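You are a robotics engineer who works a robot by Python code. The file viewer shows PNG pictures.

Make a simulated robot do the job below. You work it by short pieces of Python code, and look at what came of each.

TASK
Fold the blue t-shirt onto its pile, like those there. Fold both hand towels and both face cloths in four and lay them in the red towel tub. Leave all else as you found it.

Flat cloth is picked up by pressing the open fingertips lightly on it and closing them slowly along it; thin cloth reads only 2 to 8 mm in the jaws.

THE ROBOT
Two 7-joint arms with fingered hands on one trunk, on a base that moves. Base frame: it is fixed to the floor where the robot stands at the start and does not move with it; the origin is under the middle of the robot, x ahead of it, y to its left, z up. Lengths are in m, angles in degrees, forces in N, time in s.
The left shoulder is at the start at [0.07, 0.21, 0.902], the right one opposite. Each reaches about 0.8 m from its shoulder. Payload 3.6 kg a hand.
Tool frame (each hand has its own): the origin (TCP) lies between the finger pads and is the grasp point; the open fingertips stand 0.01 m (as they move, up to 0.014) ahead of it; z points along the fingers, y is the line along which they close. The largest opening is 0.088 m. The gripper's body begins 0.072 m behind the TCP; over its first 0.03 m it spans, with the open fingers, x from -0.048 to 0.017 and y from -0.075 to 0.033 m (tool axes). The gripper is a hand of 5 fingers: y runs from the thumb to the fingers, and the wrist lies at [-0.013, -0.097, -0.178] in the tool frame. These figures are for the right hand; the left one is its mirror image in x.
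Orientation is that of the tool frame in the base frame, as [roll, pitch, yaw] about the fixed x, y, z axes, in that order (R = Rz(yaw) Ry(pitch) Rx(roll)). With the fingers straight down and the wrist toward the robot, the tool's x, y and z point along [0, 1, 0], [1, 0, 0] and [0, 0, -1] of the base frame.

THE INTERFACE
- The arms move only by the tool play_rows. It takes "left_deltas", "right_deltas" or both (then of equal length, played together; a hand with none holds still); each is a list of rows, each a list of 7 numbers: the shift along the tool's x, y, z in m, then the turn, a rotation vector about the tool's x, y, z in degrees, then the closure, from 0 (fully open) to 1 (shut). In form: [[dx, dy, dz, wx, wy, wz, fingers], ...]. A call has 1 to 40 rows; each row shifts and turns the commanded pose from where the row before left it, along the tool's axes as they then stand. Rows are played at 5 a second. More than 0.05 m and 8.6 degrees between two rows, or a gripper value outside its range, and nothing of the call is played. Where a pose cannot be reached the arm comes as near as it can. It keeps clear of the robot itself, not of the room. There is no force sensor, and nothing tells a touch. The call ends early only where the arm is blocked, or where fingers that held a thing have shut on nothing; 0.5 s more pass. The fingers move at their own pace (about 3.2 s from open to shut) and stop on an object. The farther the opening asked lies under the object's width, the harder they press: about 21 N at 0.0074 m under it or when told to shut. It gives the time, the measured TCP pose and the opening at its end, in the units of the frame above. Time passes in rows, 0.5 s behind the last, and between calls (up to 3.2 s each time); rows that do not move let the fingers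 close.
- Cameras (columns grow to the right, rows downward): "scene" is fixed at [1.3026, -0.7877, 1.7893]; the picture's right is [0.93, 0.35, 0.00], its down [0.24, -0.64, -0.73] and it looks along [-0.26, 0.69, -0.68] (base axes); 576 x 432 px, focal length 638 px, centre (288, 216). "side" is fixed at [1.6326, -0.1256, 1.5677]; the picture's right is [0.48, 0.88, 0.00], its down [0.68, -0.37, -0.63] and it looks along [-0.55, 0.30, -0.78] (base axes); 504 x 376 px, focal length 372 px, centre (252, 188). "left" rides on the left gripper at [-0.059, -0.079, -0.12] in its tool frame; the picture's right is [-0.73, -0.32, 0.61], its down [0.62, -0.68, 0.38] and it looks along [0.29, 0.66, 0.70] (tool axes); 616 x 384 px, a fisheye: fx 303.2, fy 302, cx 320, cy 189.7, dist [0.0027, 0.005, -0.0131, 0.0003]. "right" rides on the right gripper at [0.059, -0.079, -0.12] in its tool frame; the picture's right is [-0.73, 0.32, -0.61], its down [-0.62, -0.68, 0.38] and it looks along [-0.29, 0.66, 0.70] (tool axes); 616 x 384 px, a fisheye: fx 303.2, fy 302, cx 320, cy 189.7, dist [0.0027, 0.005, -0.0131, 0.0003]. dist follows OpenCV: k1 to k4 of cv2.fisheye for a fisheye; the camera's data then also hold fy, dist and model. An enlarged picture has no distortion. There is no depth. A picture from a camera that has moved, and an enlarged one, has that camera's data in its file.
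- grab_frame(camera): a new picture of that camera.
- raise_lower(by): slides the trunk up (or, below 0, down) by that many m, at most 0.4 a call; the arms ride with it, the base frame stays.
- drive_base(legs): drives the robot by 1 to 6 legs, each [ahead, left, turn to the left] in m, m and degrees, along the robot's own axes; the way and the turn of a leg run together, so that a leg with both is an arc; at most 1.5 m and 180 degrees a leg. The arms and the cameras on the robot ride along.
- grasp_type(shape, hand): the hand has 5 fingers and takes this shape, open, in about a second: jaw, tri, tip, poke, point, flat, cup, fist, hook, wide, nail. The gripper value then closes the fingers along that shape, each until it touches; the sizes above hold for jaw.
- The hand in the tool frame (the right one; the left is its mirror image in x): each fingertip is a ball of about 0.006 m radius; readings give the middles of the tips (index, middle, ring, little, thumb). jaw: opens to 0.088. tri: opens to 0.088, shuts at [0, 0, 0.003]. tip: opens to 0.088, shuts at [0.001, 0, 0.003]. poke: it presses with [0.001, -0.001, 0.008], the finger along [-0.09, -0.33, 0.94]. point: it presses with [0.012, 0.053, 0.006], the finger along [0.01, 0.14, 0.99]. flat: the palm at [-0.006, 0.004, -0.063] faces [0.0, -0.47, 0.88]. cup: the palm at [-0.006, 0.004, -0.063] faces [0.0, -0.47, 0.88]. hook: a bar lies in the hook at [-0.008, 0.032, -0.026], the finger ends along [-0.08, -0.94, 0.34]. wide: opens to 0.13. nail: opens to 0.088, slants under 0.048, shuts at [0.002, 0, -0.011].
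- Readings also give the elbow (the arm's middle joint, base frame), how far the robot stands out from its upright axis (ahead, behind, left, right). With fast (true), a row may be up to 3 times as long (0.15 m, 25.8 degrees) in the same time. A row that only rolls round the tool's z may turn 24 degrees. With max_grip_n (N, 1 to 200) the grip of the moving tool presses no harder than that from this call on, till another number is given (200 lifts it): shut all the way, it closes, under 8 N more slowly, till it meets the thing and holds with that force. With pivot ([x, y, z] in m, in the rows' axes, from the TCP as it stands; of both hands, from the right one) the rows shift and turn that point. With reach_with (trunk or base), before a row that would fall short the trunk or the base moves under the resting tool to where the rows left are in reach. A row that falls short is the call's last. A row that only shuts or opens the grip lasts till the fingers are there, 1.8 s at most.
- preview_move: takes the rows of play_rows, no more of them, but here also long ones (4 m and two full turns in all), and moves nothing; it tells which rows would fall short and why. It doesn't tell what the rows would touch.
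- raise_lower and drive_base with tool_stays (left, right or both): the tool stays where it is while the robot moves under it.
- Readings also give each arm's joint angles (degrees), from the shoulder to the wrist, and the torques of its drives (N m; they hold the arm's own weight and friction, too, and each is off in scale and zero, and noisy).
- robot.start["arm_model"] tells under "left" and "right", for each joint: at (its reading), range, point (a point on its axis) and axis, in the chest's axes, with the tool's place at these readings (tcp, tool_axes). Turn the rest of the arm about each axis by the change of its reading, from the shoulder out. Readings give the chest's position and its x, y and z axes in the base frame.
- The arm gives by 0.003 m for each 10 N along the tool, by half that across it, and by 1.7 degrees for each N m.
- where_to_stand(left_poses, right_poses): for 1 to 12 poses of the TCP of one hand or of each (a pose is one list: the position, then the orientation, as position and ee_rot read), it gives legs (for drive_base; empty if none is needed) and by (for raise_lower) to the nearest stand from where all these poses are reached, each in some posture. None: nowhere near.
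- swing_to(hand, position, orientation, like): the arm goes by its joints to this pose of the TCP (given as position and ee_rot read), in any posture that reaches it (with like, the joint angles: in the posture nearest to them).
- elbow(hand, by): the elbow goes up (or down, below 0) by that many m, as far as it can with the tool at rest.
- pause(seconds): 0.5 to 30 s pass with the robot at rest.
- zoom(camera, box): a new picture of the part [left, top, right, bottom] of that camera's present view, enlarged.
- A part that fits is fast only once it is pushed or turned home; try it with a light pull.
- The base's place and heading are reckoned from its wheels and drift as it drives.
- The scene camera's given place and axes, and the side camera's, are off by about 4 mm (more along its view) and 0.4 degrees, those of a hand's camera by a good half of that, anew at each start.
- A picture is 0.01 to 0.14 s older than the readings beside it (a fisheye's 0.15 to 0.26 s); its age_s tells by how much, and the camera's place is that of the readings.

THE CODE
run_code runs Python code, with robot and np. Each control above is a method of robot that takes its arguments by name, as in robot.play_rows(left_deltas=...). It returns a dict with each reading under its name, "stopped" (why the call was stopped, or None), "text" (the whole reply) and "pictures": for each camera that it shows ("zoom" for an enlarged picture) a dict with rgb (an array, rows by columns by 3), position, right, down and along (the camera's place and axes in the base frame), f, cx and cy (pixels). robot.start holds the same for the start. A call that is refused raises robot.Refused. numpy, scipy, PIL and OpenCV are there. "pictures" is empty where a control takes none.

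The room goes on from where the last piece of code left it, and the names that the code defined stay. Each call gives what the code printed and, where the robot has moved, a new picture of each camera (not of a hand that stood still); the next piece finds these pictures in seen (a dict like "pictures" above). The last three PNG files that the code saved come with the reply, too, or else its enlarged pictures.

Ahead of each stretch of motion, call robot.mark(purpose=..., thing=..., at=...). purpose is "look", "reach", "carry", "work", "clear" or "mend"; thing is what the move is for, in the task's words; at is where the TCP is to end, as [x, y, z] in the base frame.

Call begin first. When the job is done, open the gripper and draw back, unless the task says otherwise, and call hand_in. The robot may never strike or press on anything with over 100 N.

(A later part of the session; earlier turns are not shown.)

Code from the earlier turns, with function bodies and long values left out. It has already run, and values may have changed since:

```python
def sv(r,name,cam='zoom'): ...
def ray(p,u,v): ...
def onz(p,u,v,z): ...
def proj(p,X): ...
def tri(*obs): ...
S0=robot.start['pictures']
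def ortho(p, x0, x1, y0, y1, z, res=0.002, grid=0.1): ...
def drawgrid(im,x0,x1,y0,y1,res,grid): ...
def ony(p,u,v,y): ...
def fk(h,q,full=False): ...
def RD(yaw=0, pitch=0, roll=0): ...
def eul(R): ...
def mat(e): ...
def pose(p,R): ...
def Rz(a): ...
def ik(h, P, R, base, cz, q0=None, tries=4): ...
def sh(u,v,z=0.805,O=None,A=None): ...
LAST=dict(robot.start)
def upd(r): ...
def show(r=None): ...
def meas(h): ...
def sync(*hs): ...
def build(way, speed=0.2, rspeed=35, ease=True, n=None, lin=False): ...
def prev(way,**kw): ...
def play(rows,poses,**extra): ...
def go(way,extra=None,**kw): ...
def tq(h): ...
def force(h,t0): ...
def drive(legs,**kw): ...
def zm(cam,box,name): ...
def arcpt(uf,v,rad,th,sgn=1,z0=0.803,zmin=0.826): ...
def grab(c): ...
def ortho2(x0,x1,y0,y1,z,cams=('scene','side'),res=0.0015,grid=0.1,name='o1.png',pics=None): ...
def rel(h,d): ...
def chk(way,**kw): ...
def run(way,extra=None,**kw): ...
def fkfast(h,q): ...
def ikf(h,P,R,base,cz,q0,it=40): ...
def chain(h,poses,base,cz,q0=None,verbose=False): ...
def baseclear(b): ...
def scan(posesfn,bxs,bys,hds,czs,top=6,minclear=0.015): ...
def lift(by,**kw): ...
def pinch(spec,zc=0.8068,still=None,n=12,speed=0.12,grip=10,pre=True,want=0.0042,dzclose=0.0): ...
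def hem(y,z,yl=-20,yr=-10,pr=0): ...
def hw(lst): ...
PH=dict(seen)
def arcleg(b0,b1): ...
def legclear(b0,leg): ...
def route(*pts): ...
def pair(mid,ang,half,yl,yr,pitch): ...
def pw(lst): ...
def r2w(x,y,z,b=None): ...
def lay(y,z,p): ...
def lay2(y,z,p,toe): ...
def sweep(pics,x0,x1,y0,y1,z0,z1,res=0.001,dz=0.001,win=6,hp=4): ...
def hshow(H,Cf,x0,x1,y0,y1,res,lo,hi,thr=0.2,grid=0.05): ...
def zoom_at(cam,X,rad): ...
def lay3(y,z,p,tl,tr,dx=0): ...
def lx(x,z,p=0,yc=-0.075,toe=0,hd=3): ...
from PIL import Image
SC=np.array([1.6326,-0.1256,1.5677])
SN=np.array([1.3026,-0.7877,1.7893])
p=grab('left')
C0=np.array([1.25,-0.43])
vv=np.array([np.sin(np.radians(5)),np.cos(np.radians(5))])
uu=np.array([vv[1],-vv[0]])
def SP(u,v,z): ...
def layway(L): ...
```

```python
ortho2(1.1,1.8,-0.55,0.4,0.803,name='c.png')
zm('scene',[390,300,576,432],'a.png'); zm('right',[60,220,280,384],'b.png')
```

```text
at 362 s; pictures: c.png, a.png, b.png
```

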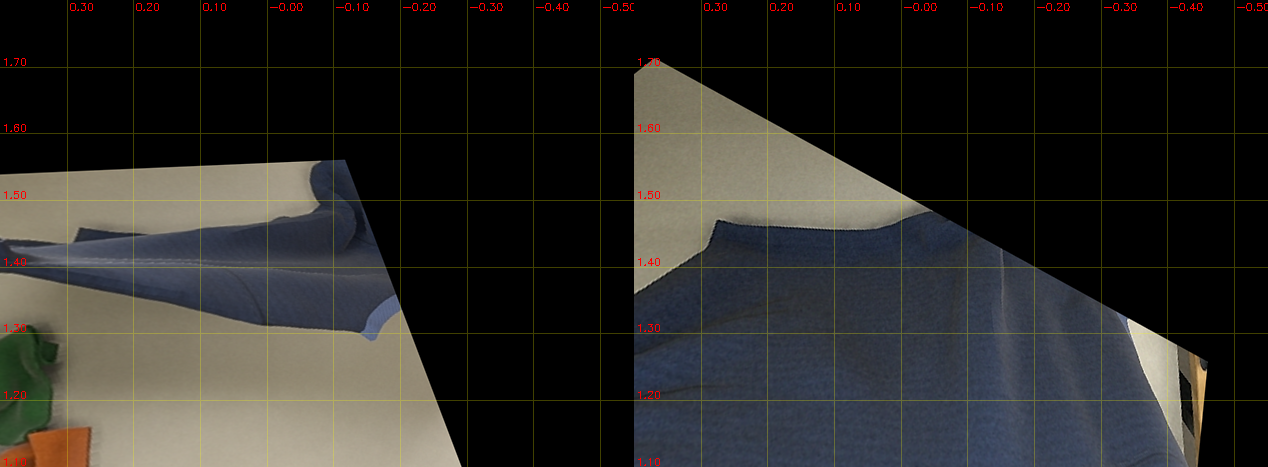

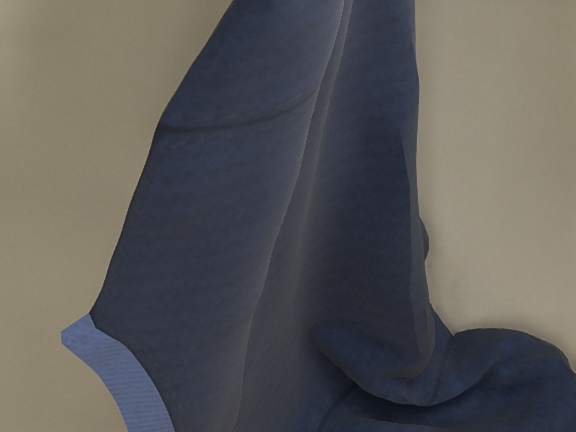

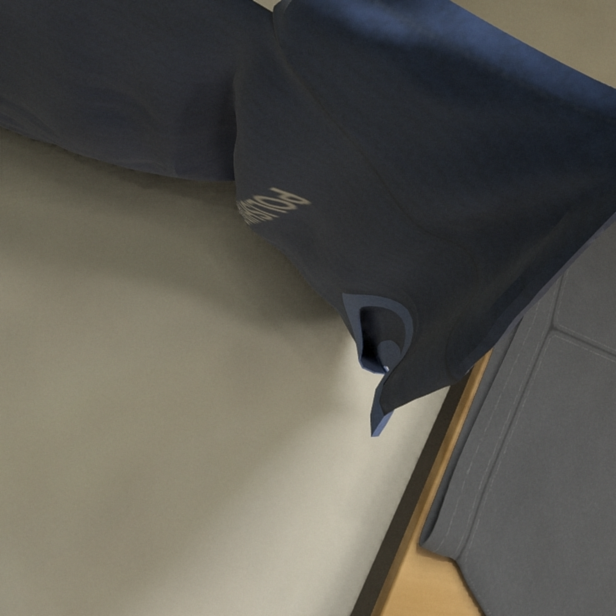

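```python
za=zm('scene',[390,300,576,432],'a.png'); zb=zm('right',[60,220,280,384],'b.png')
print(tri((za,63,337),(zb,375,435)))
print(onz(zb,380,372,0.81),onz(zb,238,185,0.805))
print(meas('right')[0],meas('left')[0])
Image.fromarray(ortho(grab('right'),1.1,1.8,-0.55,0.2,0.803,res=0.001,grid=0.1)).save('c.png')
```

```text
(array([ 1.293 , -0.3119,  1.0435]), [0.0005, 0.0005])
[ 1.3574 -0.3423  0.81  ] [ 1.4484 -0.1091  0.805 ]
[ 1.3577 -0.2679  1.3587] [1.4019 0.2503 1.2291]
at 362 s; pictures: a.png, b.png, c.png
```

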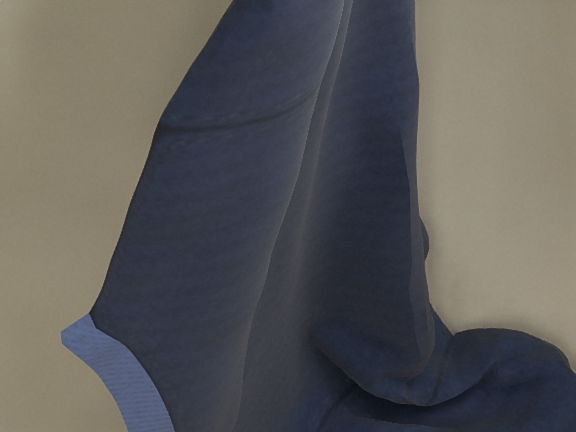

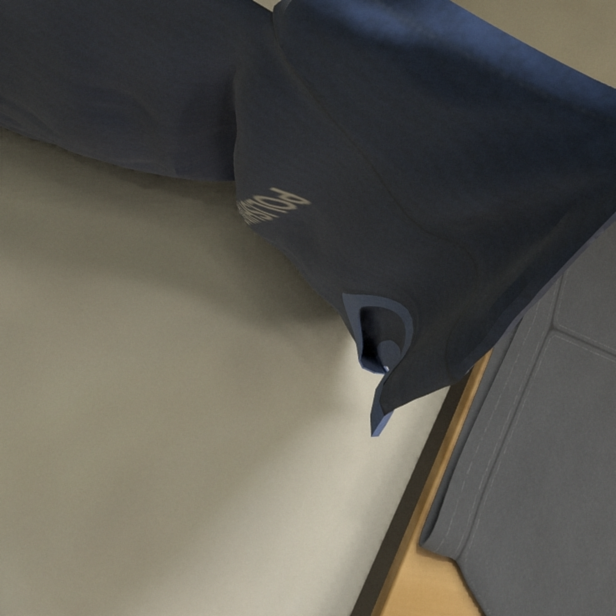

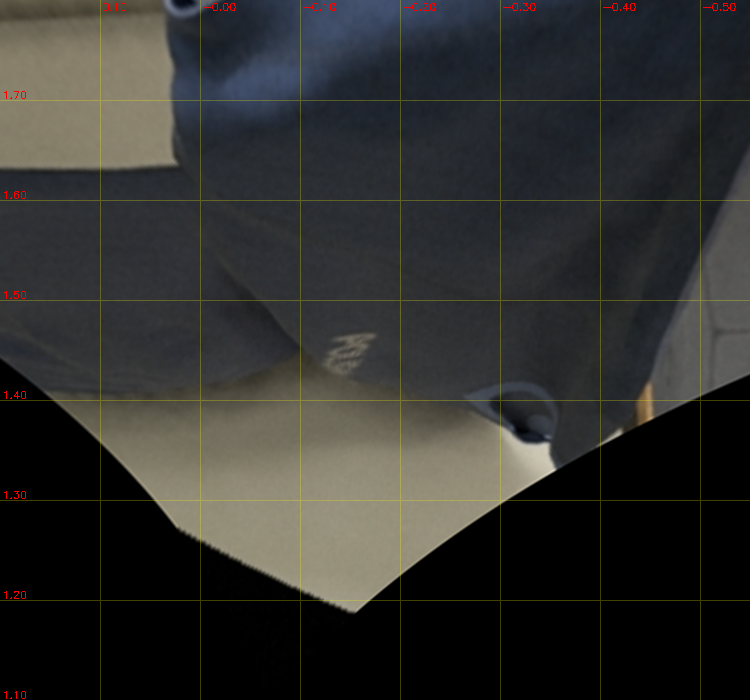

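```python
C0=np.array([1.22,-0.42]); vv=np.array([np.sin(np.radians(10)),np.cos(np.radians(10))]); uu=np.array([vv[1],-vv[0]])
def layway(L):
    return {'right':[(SP(uc,0.17,zc),RD(-5,p),None) for uc,uh,zc,p,yl in L],'left':[(SP(uh,0.685,zc-0.13),RD(yl,p),None) for uc,uh,zc,p,yl in L]}
robot.mark(purpose='mend',thing='blue t-shirt',at=SP(0.12,0.17,1.33).tolist())
run(layway([(0.2,0.19,1.47,25,22),(0.31,0.335,1.475,35,20)]),speed=0.16)
run(layway([(0.28,0.30,1.43,30,20),(0.12,0.14,1.33,12,25)]),speed=0.14)
ortho2(1.1,1.8,-0.55,0.4,0.803,name='c.png')
```

```text
t 365.0 err mm {'right': [3.8, -0.2, -2.4], 'left': [2.8, -0.5, -2.2]} w 0.0023 0.0012
t 367.9 err mm {'right': [3.8, 0.4, -1.3], 'left': [2.0, 0.6, -1.9]} w 0.0023 0.0012
at 368 s; pictures: scene, right, left, side, c.png
```

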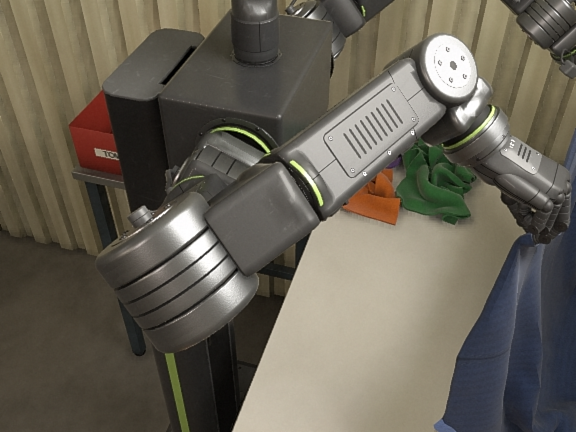

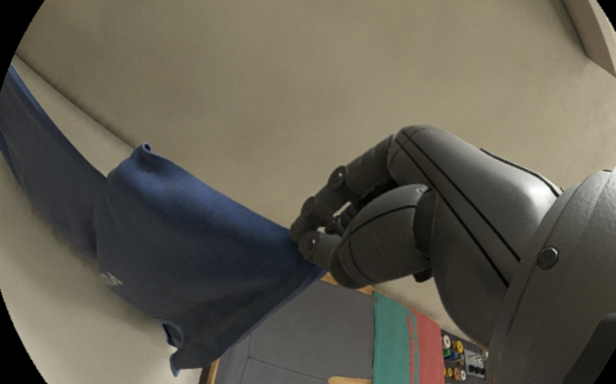

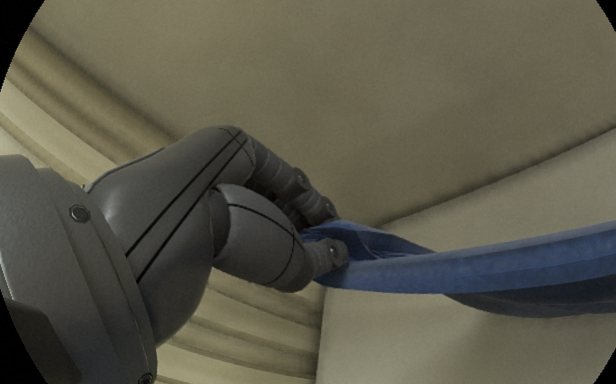

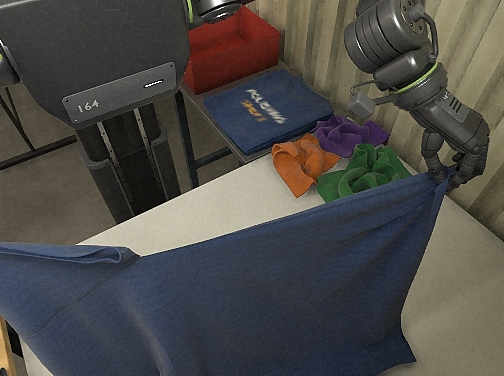

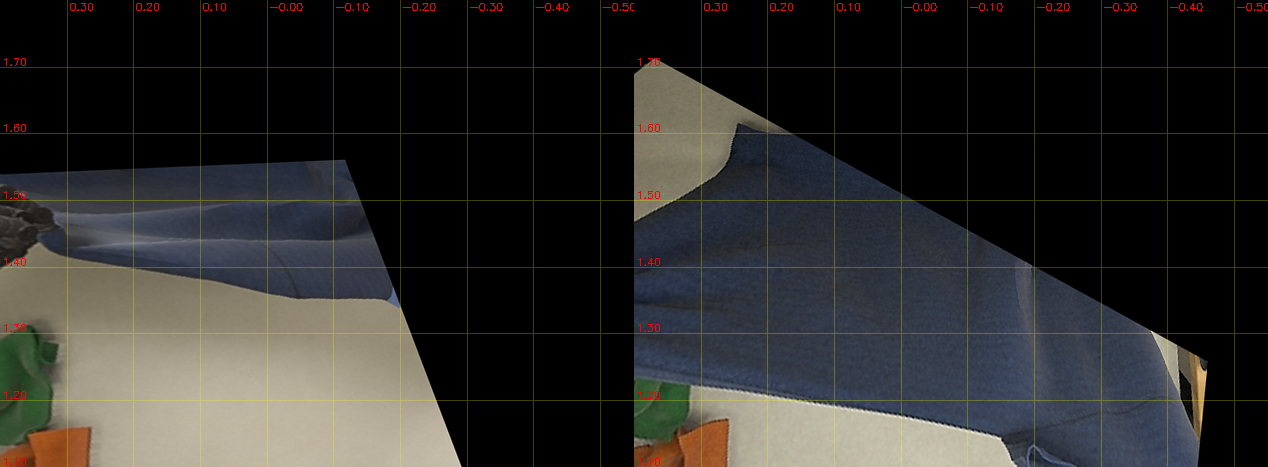

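```python
b=np.array([0.70,-0.088,2.7])
W=layway([(0.12,0.14,1.33,12,25),(-0.02,0.02,1.27,5,32),(-0.11,-0.07,1.19,0,40),(-0.15,-0.15,1.10,0,45)])
for h in W: chain(h,[(p,R) for p,R,g in W[h]],b,1.28,verbose=True)
robot.mark(purpose='work',thing='blue t-shirt',at=SP(-0.11,0.17,1.19).tolist())
drive([[-0.23,0,0]],tool_stays='both')
run(layway([(-0.02,0.02,1.27,5,32),(-0.11,-0.07,1.19,0,40)]),speed=0.13)
ortho2(1.0,1.8,-0.55,0.4,0.803,name='c.png')
```

```text
right [ 1.368 -0.273  1.33 ] mg 20 [ 131.   35. -118.   79.  -95.   61. -127.] elbow [ 0.99 -0.44  1.44]
right [ 1.23  -0.249  1.27 ] mg 14 [ 143.   45. -124.  114.  -96.   67. -106.] elbow [ 0.94 -0.49  1.46]
right [ 1.141 -0.233  1.19 ] mg 9 [ 142.   48. -128.  135. -102.   69.  -87.] elbow [ 0.94 -0.5   1.45]
right [ 1.102 -0.227  1.1  ] mg -7 [ 130.   45. -133.  144. -122.   71.  -67.] elbow [ 0.98 -0.49  1.41]
left [1.477 0.23  1.2  ] mg 0 [  99.   13. -105.   20.   78.  -53.   38.] elbow [1.06 0.18 1.32]
left [1.359 0.251 1.14 ] mg 19 [ 110.   41. -119.   77.   68.  -62.   75.] elbow [0.99 0.32 1.36]
left [1.27  0.267 1.06 ] mg 14 [ 108.   52. -124.   97.   60.  -67.   93.] elbow [0.95 0.36 1.33]
left [1.191 0.281 0.97 ] mg 11 [  96.   62. -122.  110.   43.  -70.  108.] elbow [0.91 0.39 1.28]
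drive -> [0.7016, -0.0893, 2.6] t 375.0 stopped None w 0.0023 0.0012
t 378.8 err mm {'right': [0.6, -0.0, -0.6], 'left': [-3.6, 0.2, -0.6]} w 0.0023 0.0012
at 379 s; pictures: scene, right, left, side, c.png
```

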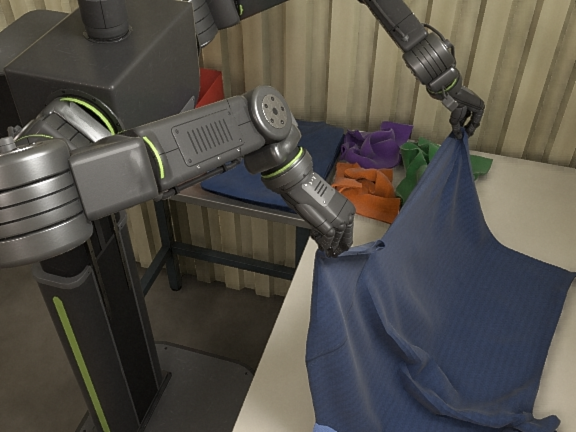

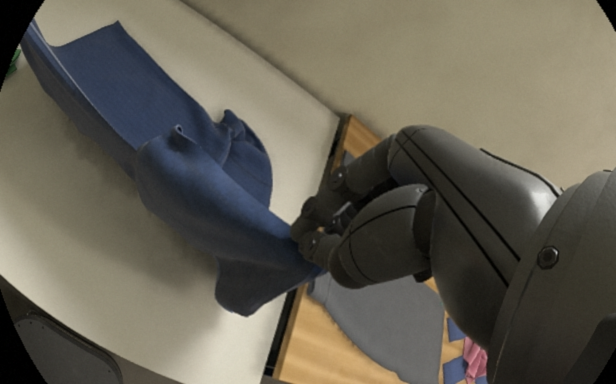

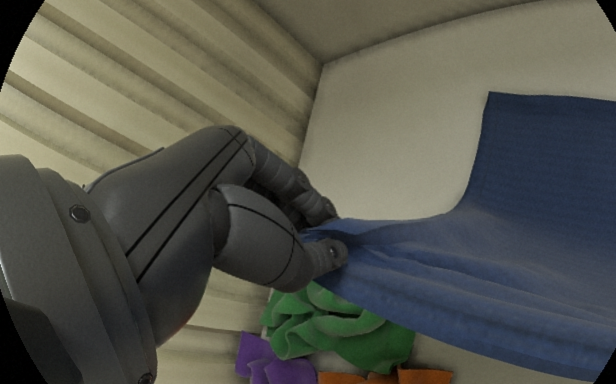

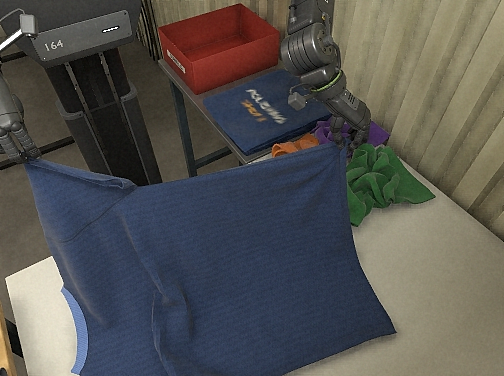

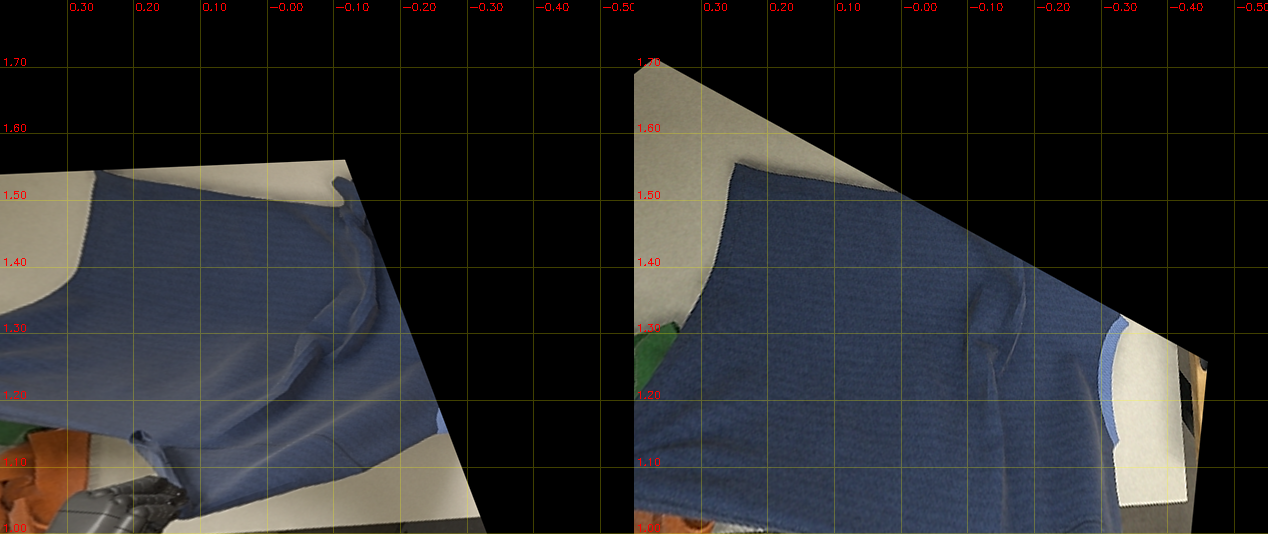

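```python
b=np.array(LAST['robot x, y, heading'])
for cz in [1.28,1.2]:
  for yaw,pit in [(-5,0),(-5,-10),(-5,-20),(15,-10),(-25,-10)]:
    print(cz,yaw,pit,[round(ikf('right',np.array(P),RD(yaw,pit),b,cz,np.array(LAST['right_joint angles']))[2]) for P in [(1.09,-0.24,1.12),(1.11,-0.23,1.055),(1.24,-0.225,0.93),(1.37,-0.22,0.825)]])
print([round(ikf('left',np.array(P),RD(y,0),b,1.28,np.array(LAST['left_joint angles']))[2]) for P,y in [((1.14,0.29,0.95),50),((1.17,0.285,0.915),55),((1.28,0.27,0.825),60),((1.28,0.27,0.825),75)]])
print(meas('right')[0],meas('left')[0])
zm('side',[30,140,290,376],'a.png');zm('left',[260,150,460,350],'b.png')
```

```text
1.28 -5 0 [-21, 1, 20, 29]
1.28 -5 -10 [2, 7, 24, 13]
1.28 -5 -20 [9, 13, 25, -10]
1.28 15 -10 [3, 7, 32, 3]
1.28 -25 -10 [3, 8, 18, 8]
1.2 -5 0 [-2, 0, 19, 35]
1.2 -5 -10 [7, 7, 21, 34]
1.2 -5 -20 [9, 14, 21, 15]
1.2 15 -10 [7, 7, 28, 19]
1.2 -25 -10 [8, 9, 16, 26]
[6, 9, 20, 16]
[ 1.1418 -0.2335  1.1894] [1.2664 0.2669 1.0594]
at 379 s; pictures: a.png, b.png
```

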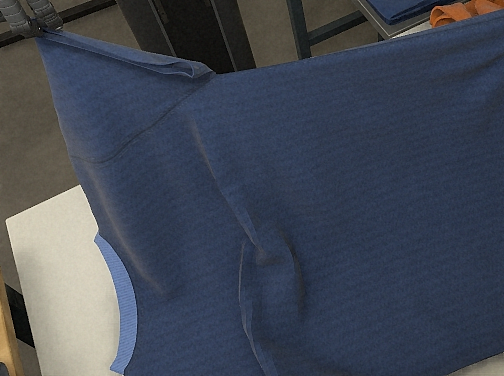

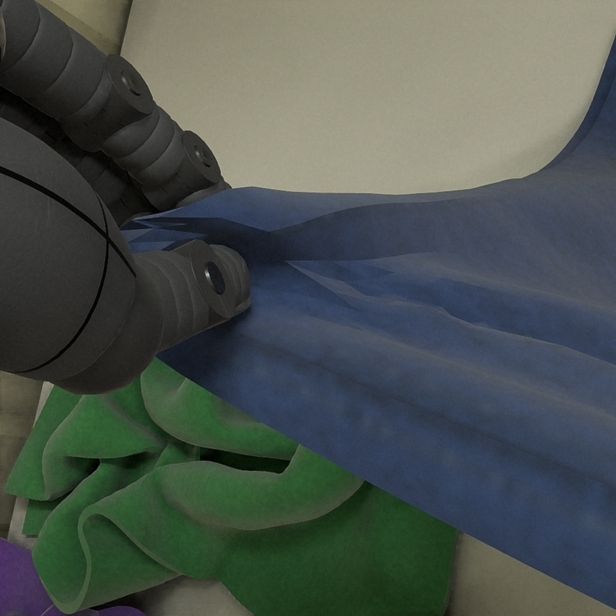

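```python
robot.mark(purpose='work',thing='blue t-shirt, near side fold',at=[1.33,-0.23,0.85])
run({'right':[((1.09,-0.26,1.11),RD(-8,-13),None),((1.10,-0.255,1.045),RD(-8,-13),None)],
     'left':[((1.16,0.275,0.975),RD(48,0),None),((1.145,0.28,0.92),RD(52,0),None)]},speed=0.12)
ortho2(1.0,1.7,-0.5,0.45,0.803,name='a.png')
run({'right':[((1.22,-0.245,0.945),RD(-8,-5),None),((1.32,-0.235,0.86),RD(-8,0),None)],
     'left':[((1.20,0.277,0.88),RD(58,0),None),((1.245,0.272,0.845),RD(62,0),None)]},speed=0.12)
ortho2(1.0,1.7,-0.5,0.45,0.803,name='c.png')
```

```text
t 381.7 err mm {'right': [0.6, -0.2, -0.5], 'left': [-3.9, -0.3, -0.5]} w 0.002 0.0012
t 385.4 err mm {'right': [0.4, -0.4, 0.7], 'left': [-3.8, -0.1, -1.0]} w 0.002 0.0012
at 386 s; pictures: scene, right, left, side, a.png, c.png
```

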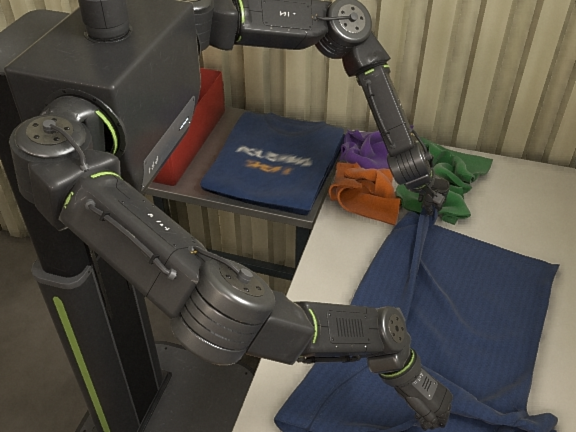

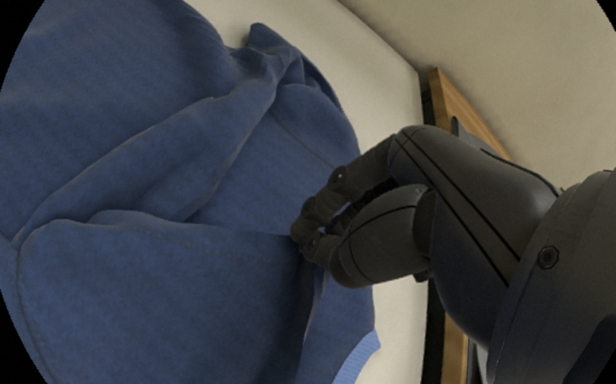

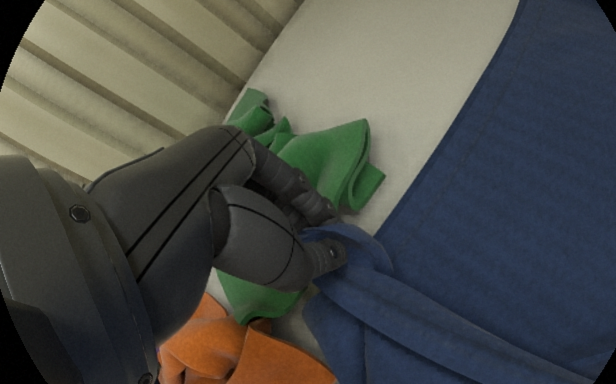

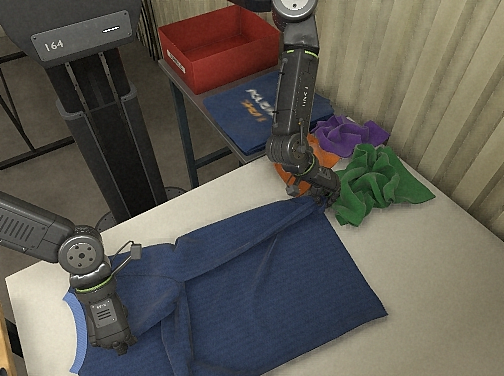

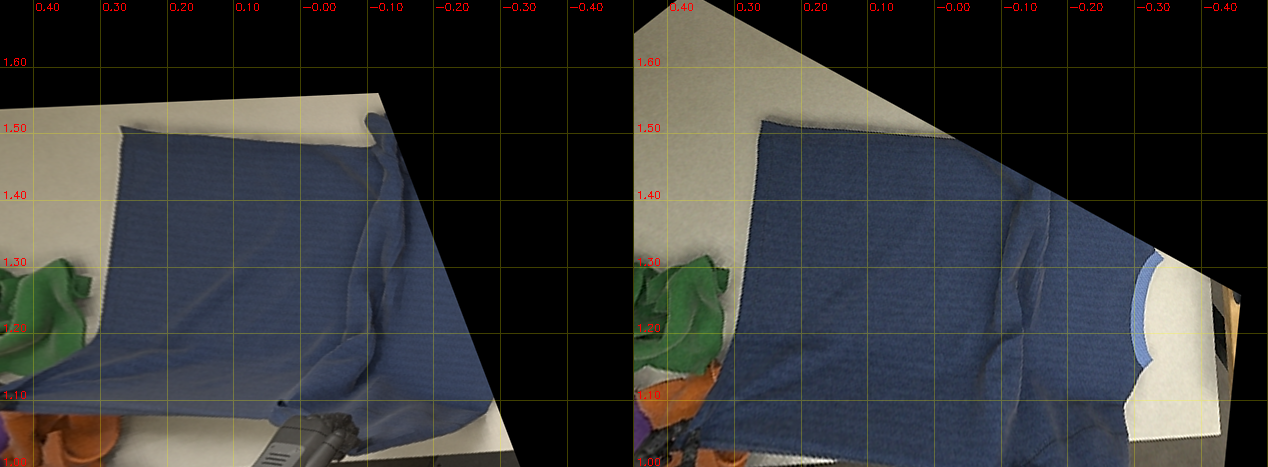

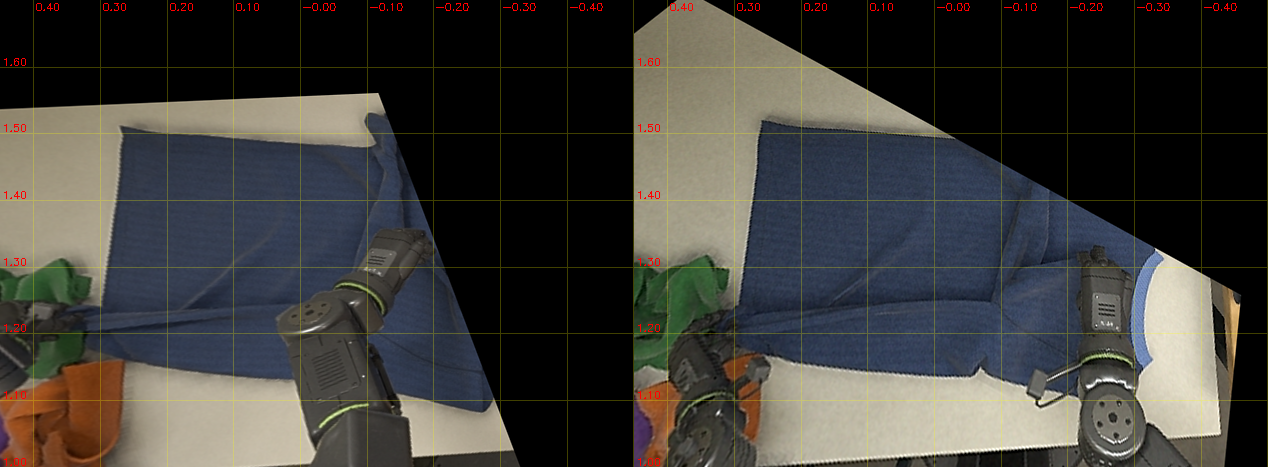

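```python
run({'right':[((1.35,-0.237,0.823),RD(-8,0),None)],'left':[((1.25,0.268,0.826),RD(62,0),None)]},speed=0.08)
robot.mark(purpose='clear',thing='blue t-shirt',at=[1.33,-0.26,0.92])
run({'right':[((1.354,-0.238,0.824),None,0.72)],'left':[((1.252,0.272,0.827),None,0.68)]},n=5,ease=False)
run({'right':[((1.362,-0.24,0.86),None,None),((1.33,-0.30,0.93),RD(-15,0),0.5)],'left':[((1.265,0.285,0.865),None,None),((1.31,0.22,0.96),RD(30,0),0.5)]},speed=0.15)
ortho2(1.0,1.7,-0.5,0.45,0.803,name='c.png')
```

```text
t 387.1 err mm {'right': [0.7, -0.9, 0.1], 'left': [-3.7, -0.4, -0.5]} w 0.0023 0.0012
t 389.3 err mm {'right': [0.5, -0.8, 0.3], 'left': [-3.0, 0.0, -1.4]} w 0.0293 0.0242
t 391.5 err mm {'right': [0.2, -1.4, 0.2], 'left': [-3.9, -0.1, -0.4]} w 0.0429 0.0437
at 391 s; pictures: scene, right, left, side, c.png
```

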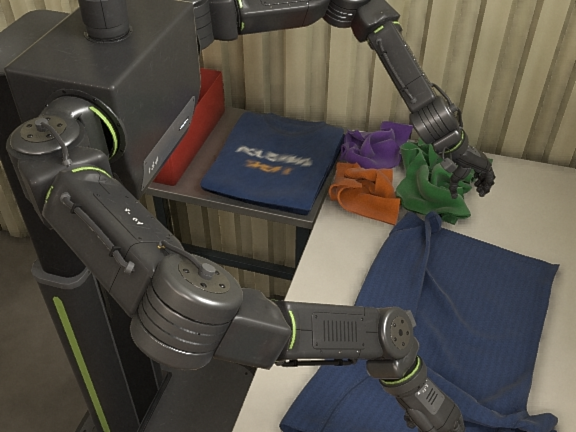

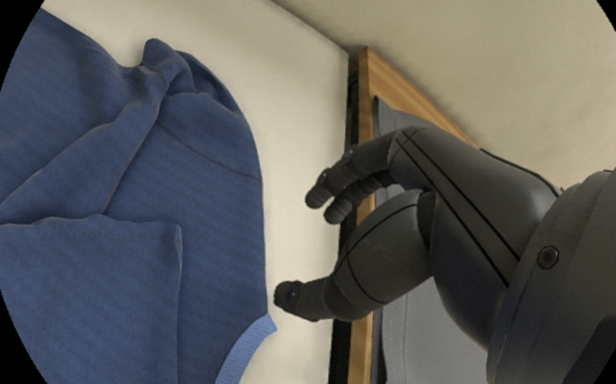

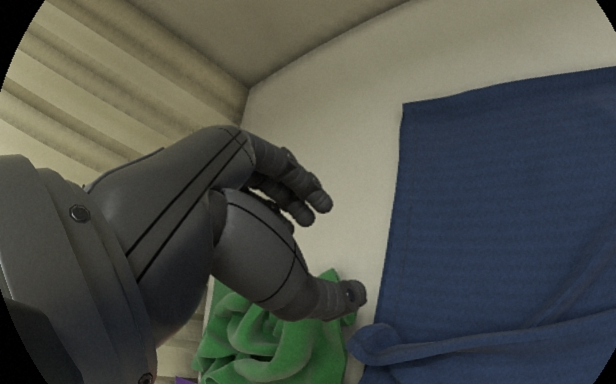

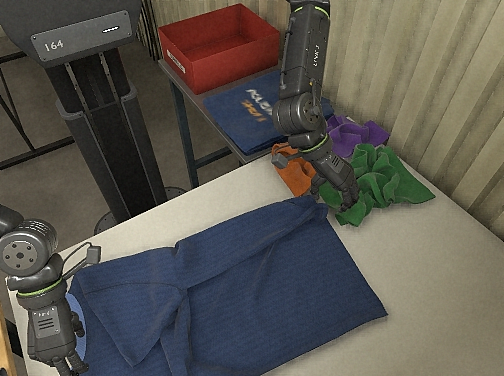

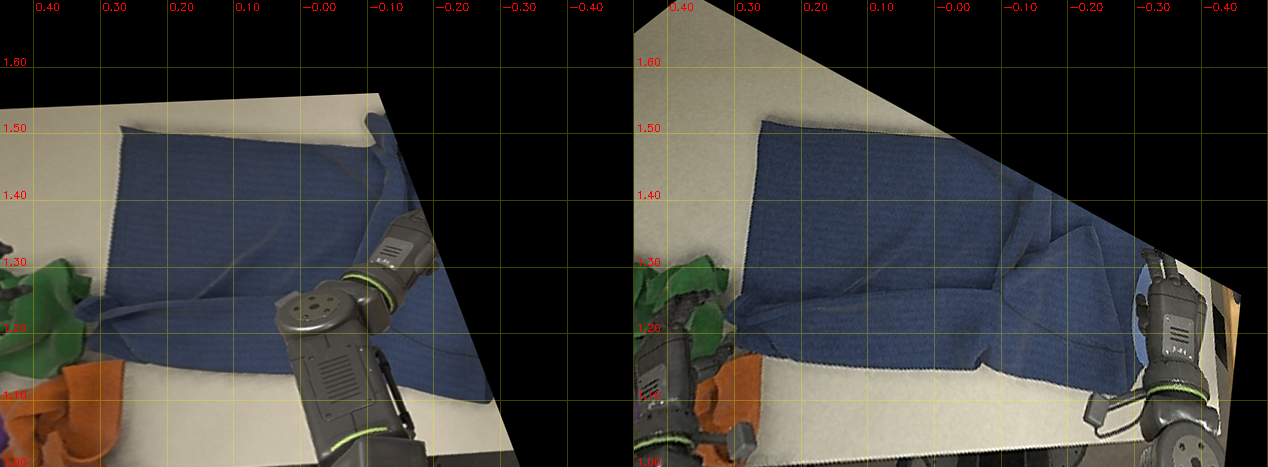

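```python
r=grab('right'); l=grab('left')
Image.fromarray(ortho(r,1.15,1.7,-0.48,0.05,0.805,res=0.0006,grid=0.05)).save('a.png')
zm('left',[310,280,470,384],'b.png'); zm('scene',[375,200,465,270],'c.png')
```

```text
at 391 s; pictures: a.png, b.png, c.png
```

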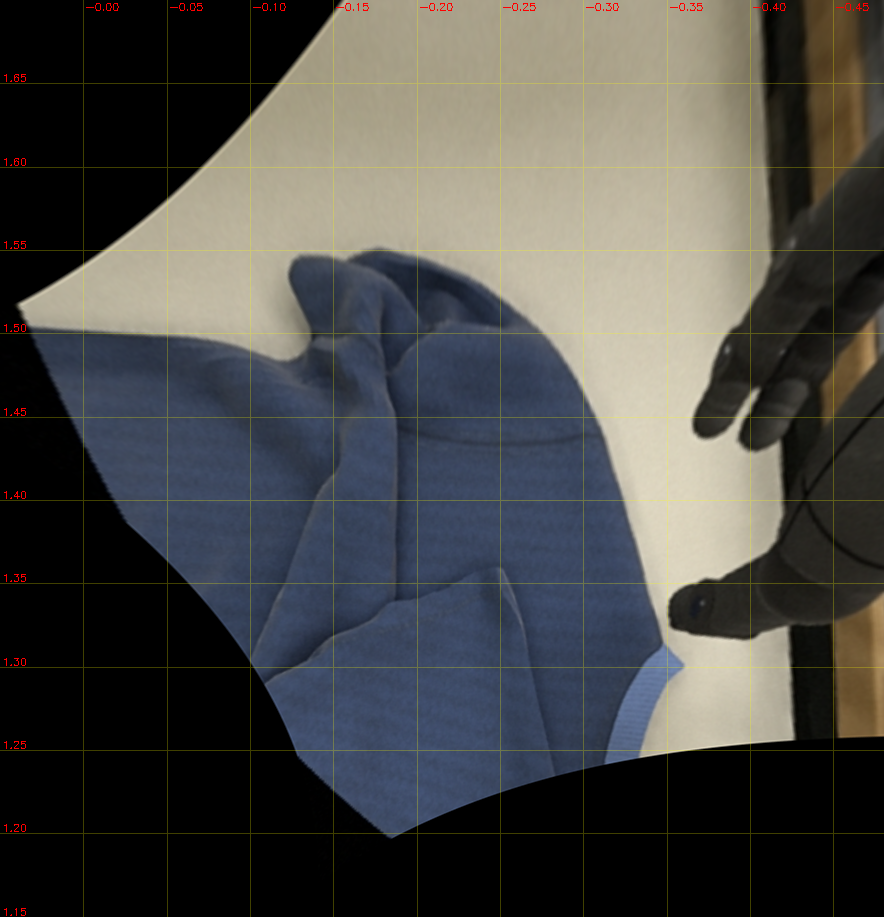

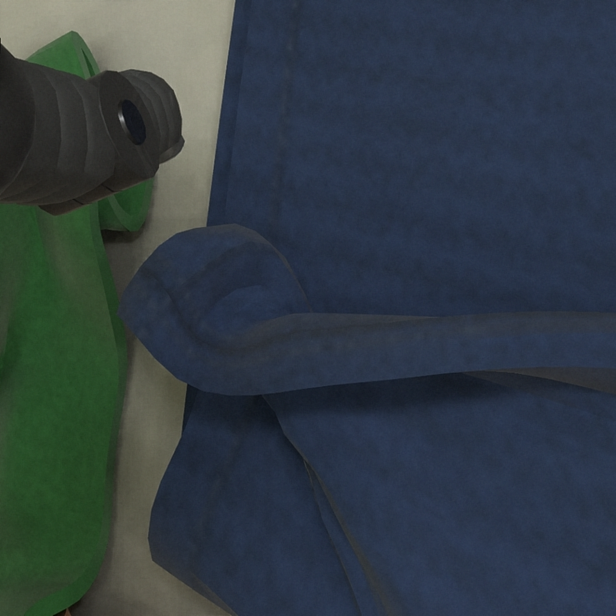

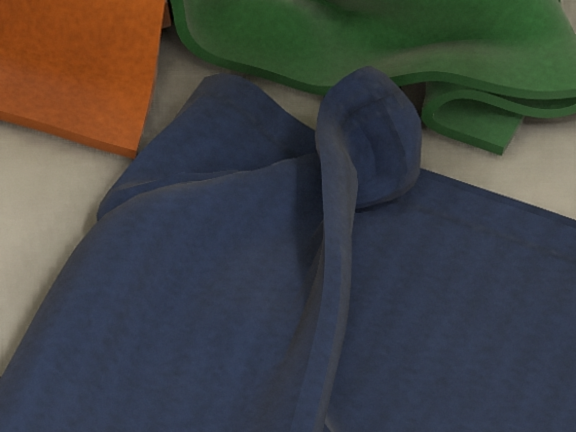

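```python
robot.mark(purpose='work',thing='blue t-shirt, smoothing the pleat',at=[1.345,-0.362,0.807])
run({'right':[((1.352,-0.292,0.86),RD(0,0),0.15),((1.352,-0.292,0.822),None,0.1)]},speed=0.12)
T0=tq('right')
go({'right':[((1.352,-0.292,0.8085),None,None)]},n=3,ease=False)
print(force('right',T0),meas('right')[0])
go({'right':[((1.348,-0.362,0.8085),None,None)]},speed=0.07)
print(force('right',T0),meas('right')[0])
ortho2(1.0,1.7,-0.5,0.45,0.803,name='c.png')
```

```text
t 393.9 err mm {'right': [0.1, -1.9, -0.3]} w 0.0429 0.0796
t 395.0 err mm {'right': [1.5, -1.6, 2.4]} w 0.0429 0.0788
[-3.  -0.   8.8] [ 1.3535 -0.2936  0.8109]
t 397.1 err mm {'right': [2.5, -0.5, 2.4]} w 0.0429 0.0784
[-0.4  1.7  9.1] [ 1.3505 -0.3625  0.8109]
at 397 s; pictures: scene, right, side, c.png
```

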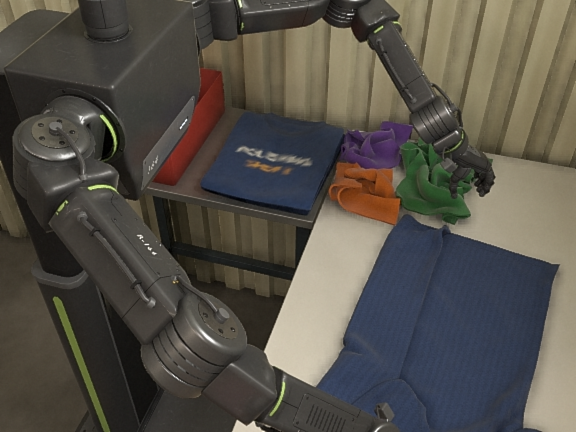

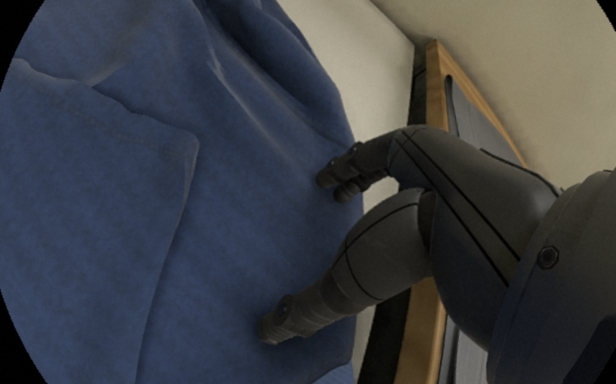

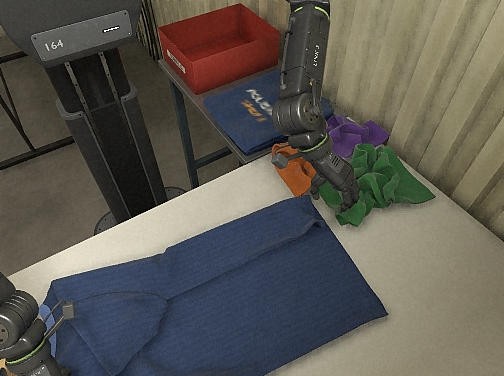

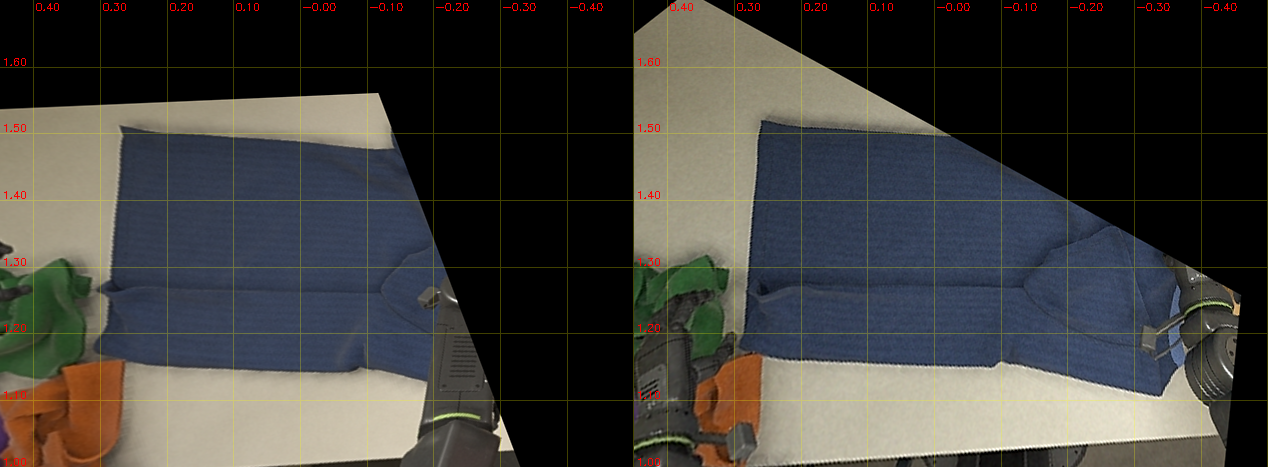

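```python
go({'right':[((1.366,-0.366,0.8085),RD(6,0),None)]},speed=0.04,rspeed=8)
robot.mark(purpose='reach',thing='blue t-shirt, far sleeve',at=[1.39,-0.3,0.92])
run({'right':[((1.366,-0.366,0.85),None,None),((1.39,-0.30,0.93),RD(0,10),0.35)]},speed=0.12)
r=grab('right')
Image.fromarray(ortho(r,1.2,1.7,-0.48,0.02,0.805,res=0.0006,grid=0.05)).save('a.png')
ortho2(1.0,1.7,-0.5,0.45,0.803,name='c.png')
```

```text
t 399.3 err mm {'right': [2.6, -2.2, 2.7]} w 0.0429 0.08
t 402.0 err mm {'right': [1.0, -1.5, 0.4]} w 0.0429 0.0577
at 402 s; pictures: scene, right, side, a.png, c.png
```

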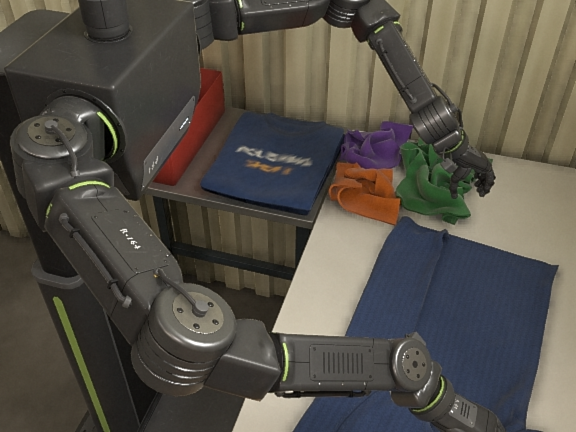

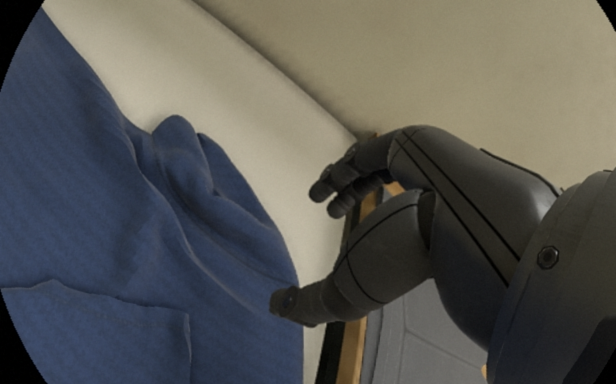

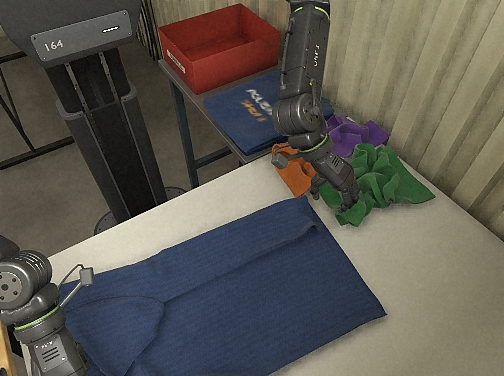

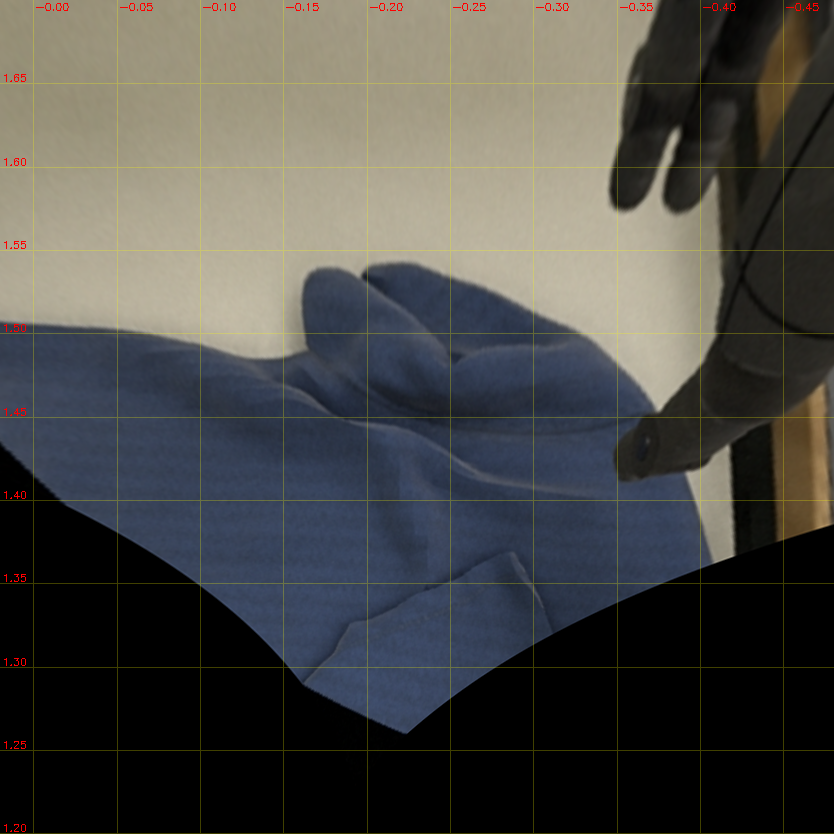

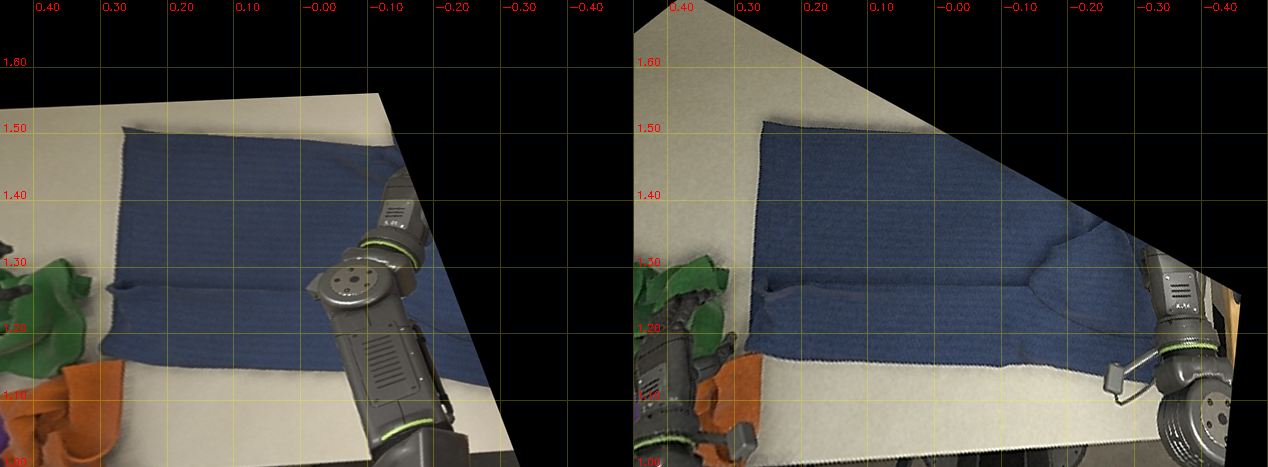

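```python
r0=grab('right'); z0=zm('right',[120,90,300,270],'a.png')
robot.mark(purpose='reach',thing='blue t-shirt, far sleeve and hem corner',at=[1.53,-0.22,0.82])
drive([[0.16,0,0]])
print(meas('right')[0],meas('left')[0])
r1=grab('right'); l1=grab('left')
z1=zm('right',[90,190,284,384],'b.png')
Image.fromarray(ortho(r1,1.4,1.65,-0.4,-0.1,0.81,res=0.0003,grid=0.05)).save('c.png')
```

```text
drive -> [0.863, -0.083, 2.8] t 404.1 stopped None w 0.0429 0.0581
[ 1.5504 -0.2942  0.9288] [1.4662 0.2266 0.9584]
at 404 s; pictures: scene, right, left, side, a.png, b.png, c.png
```

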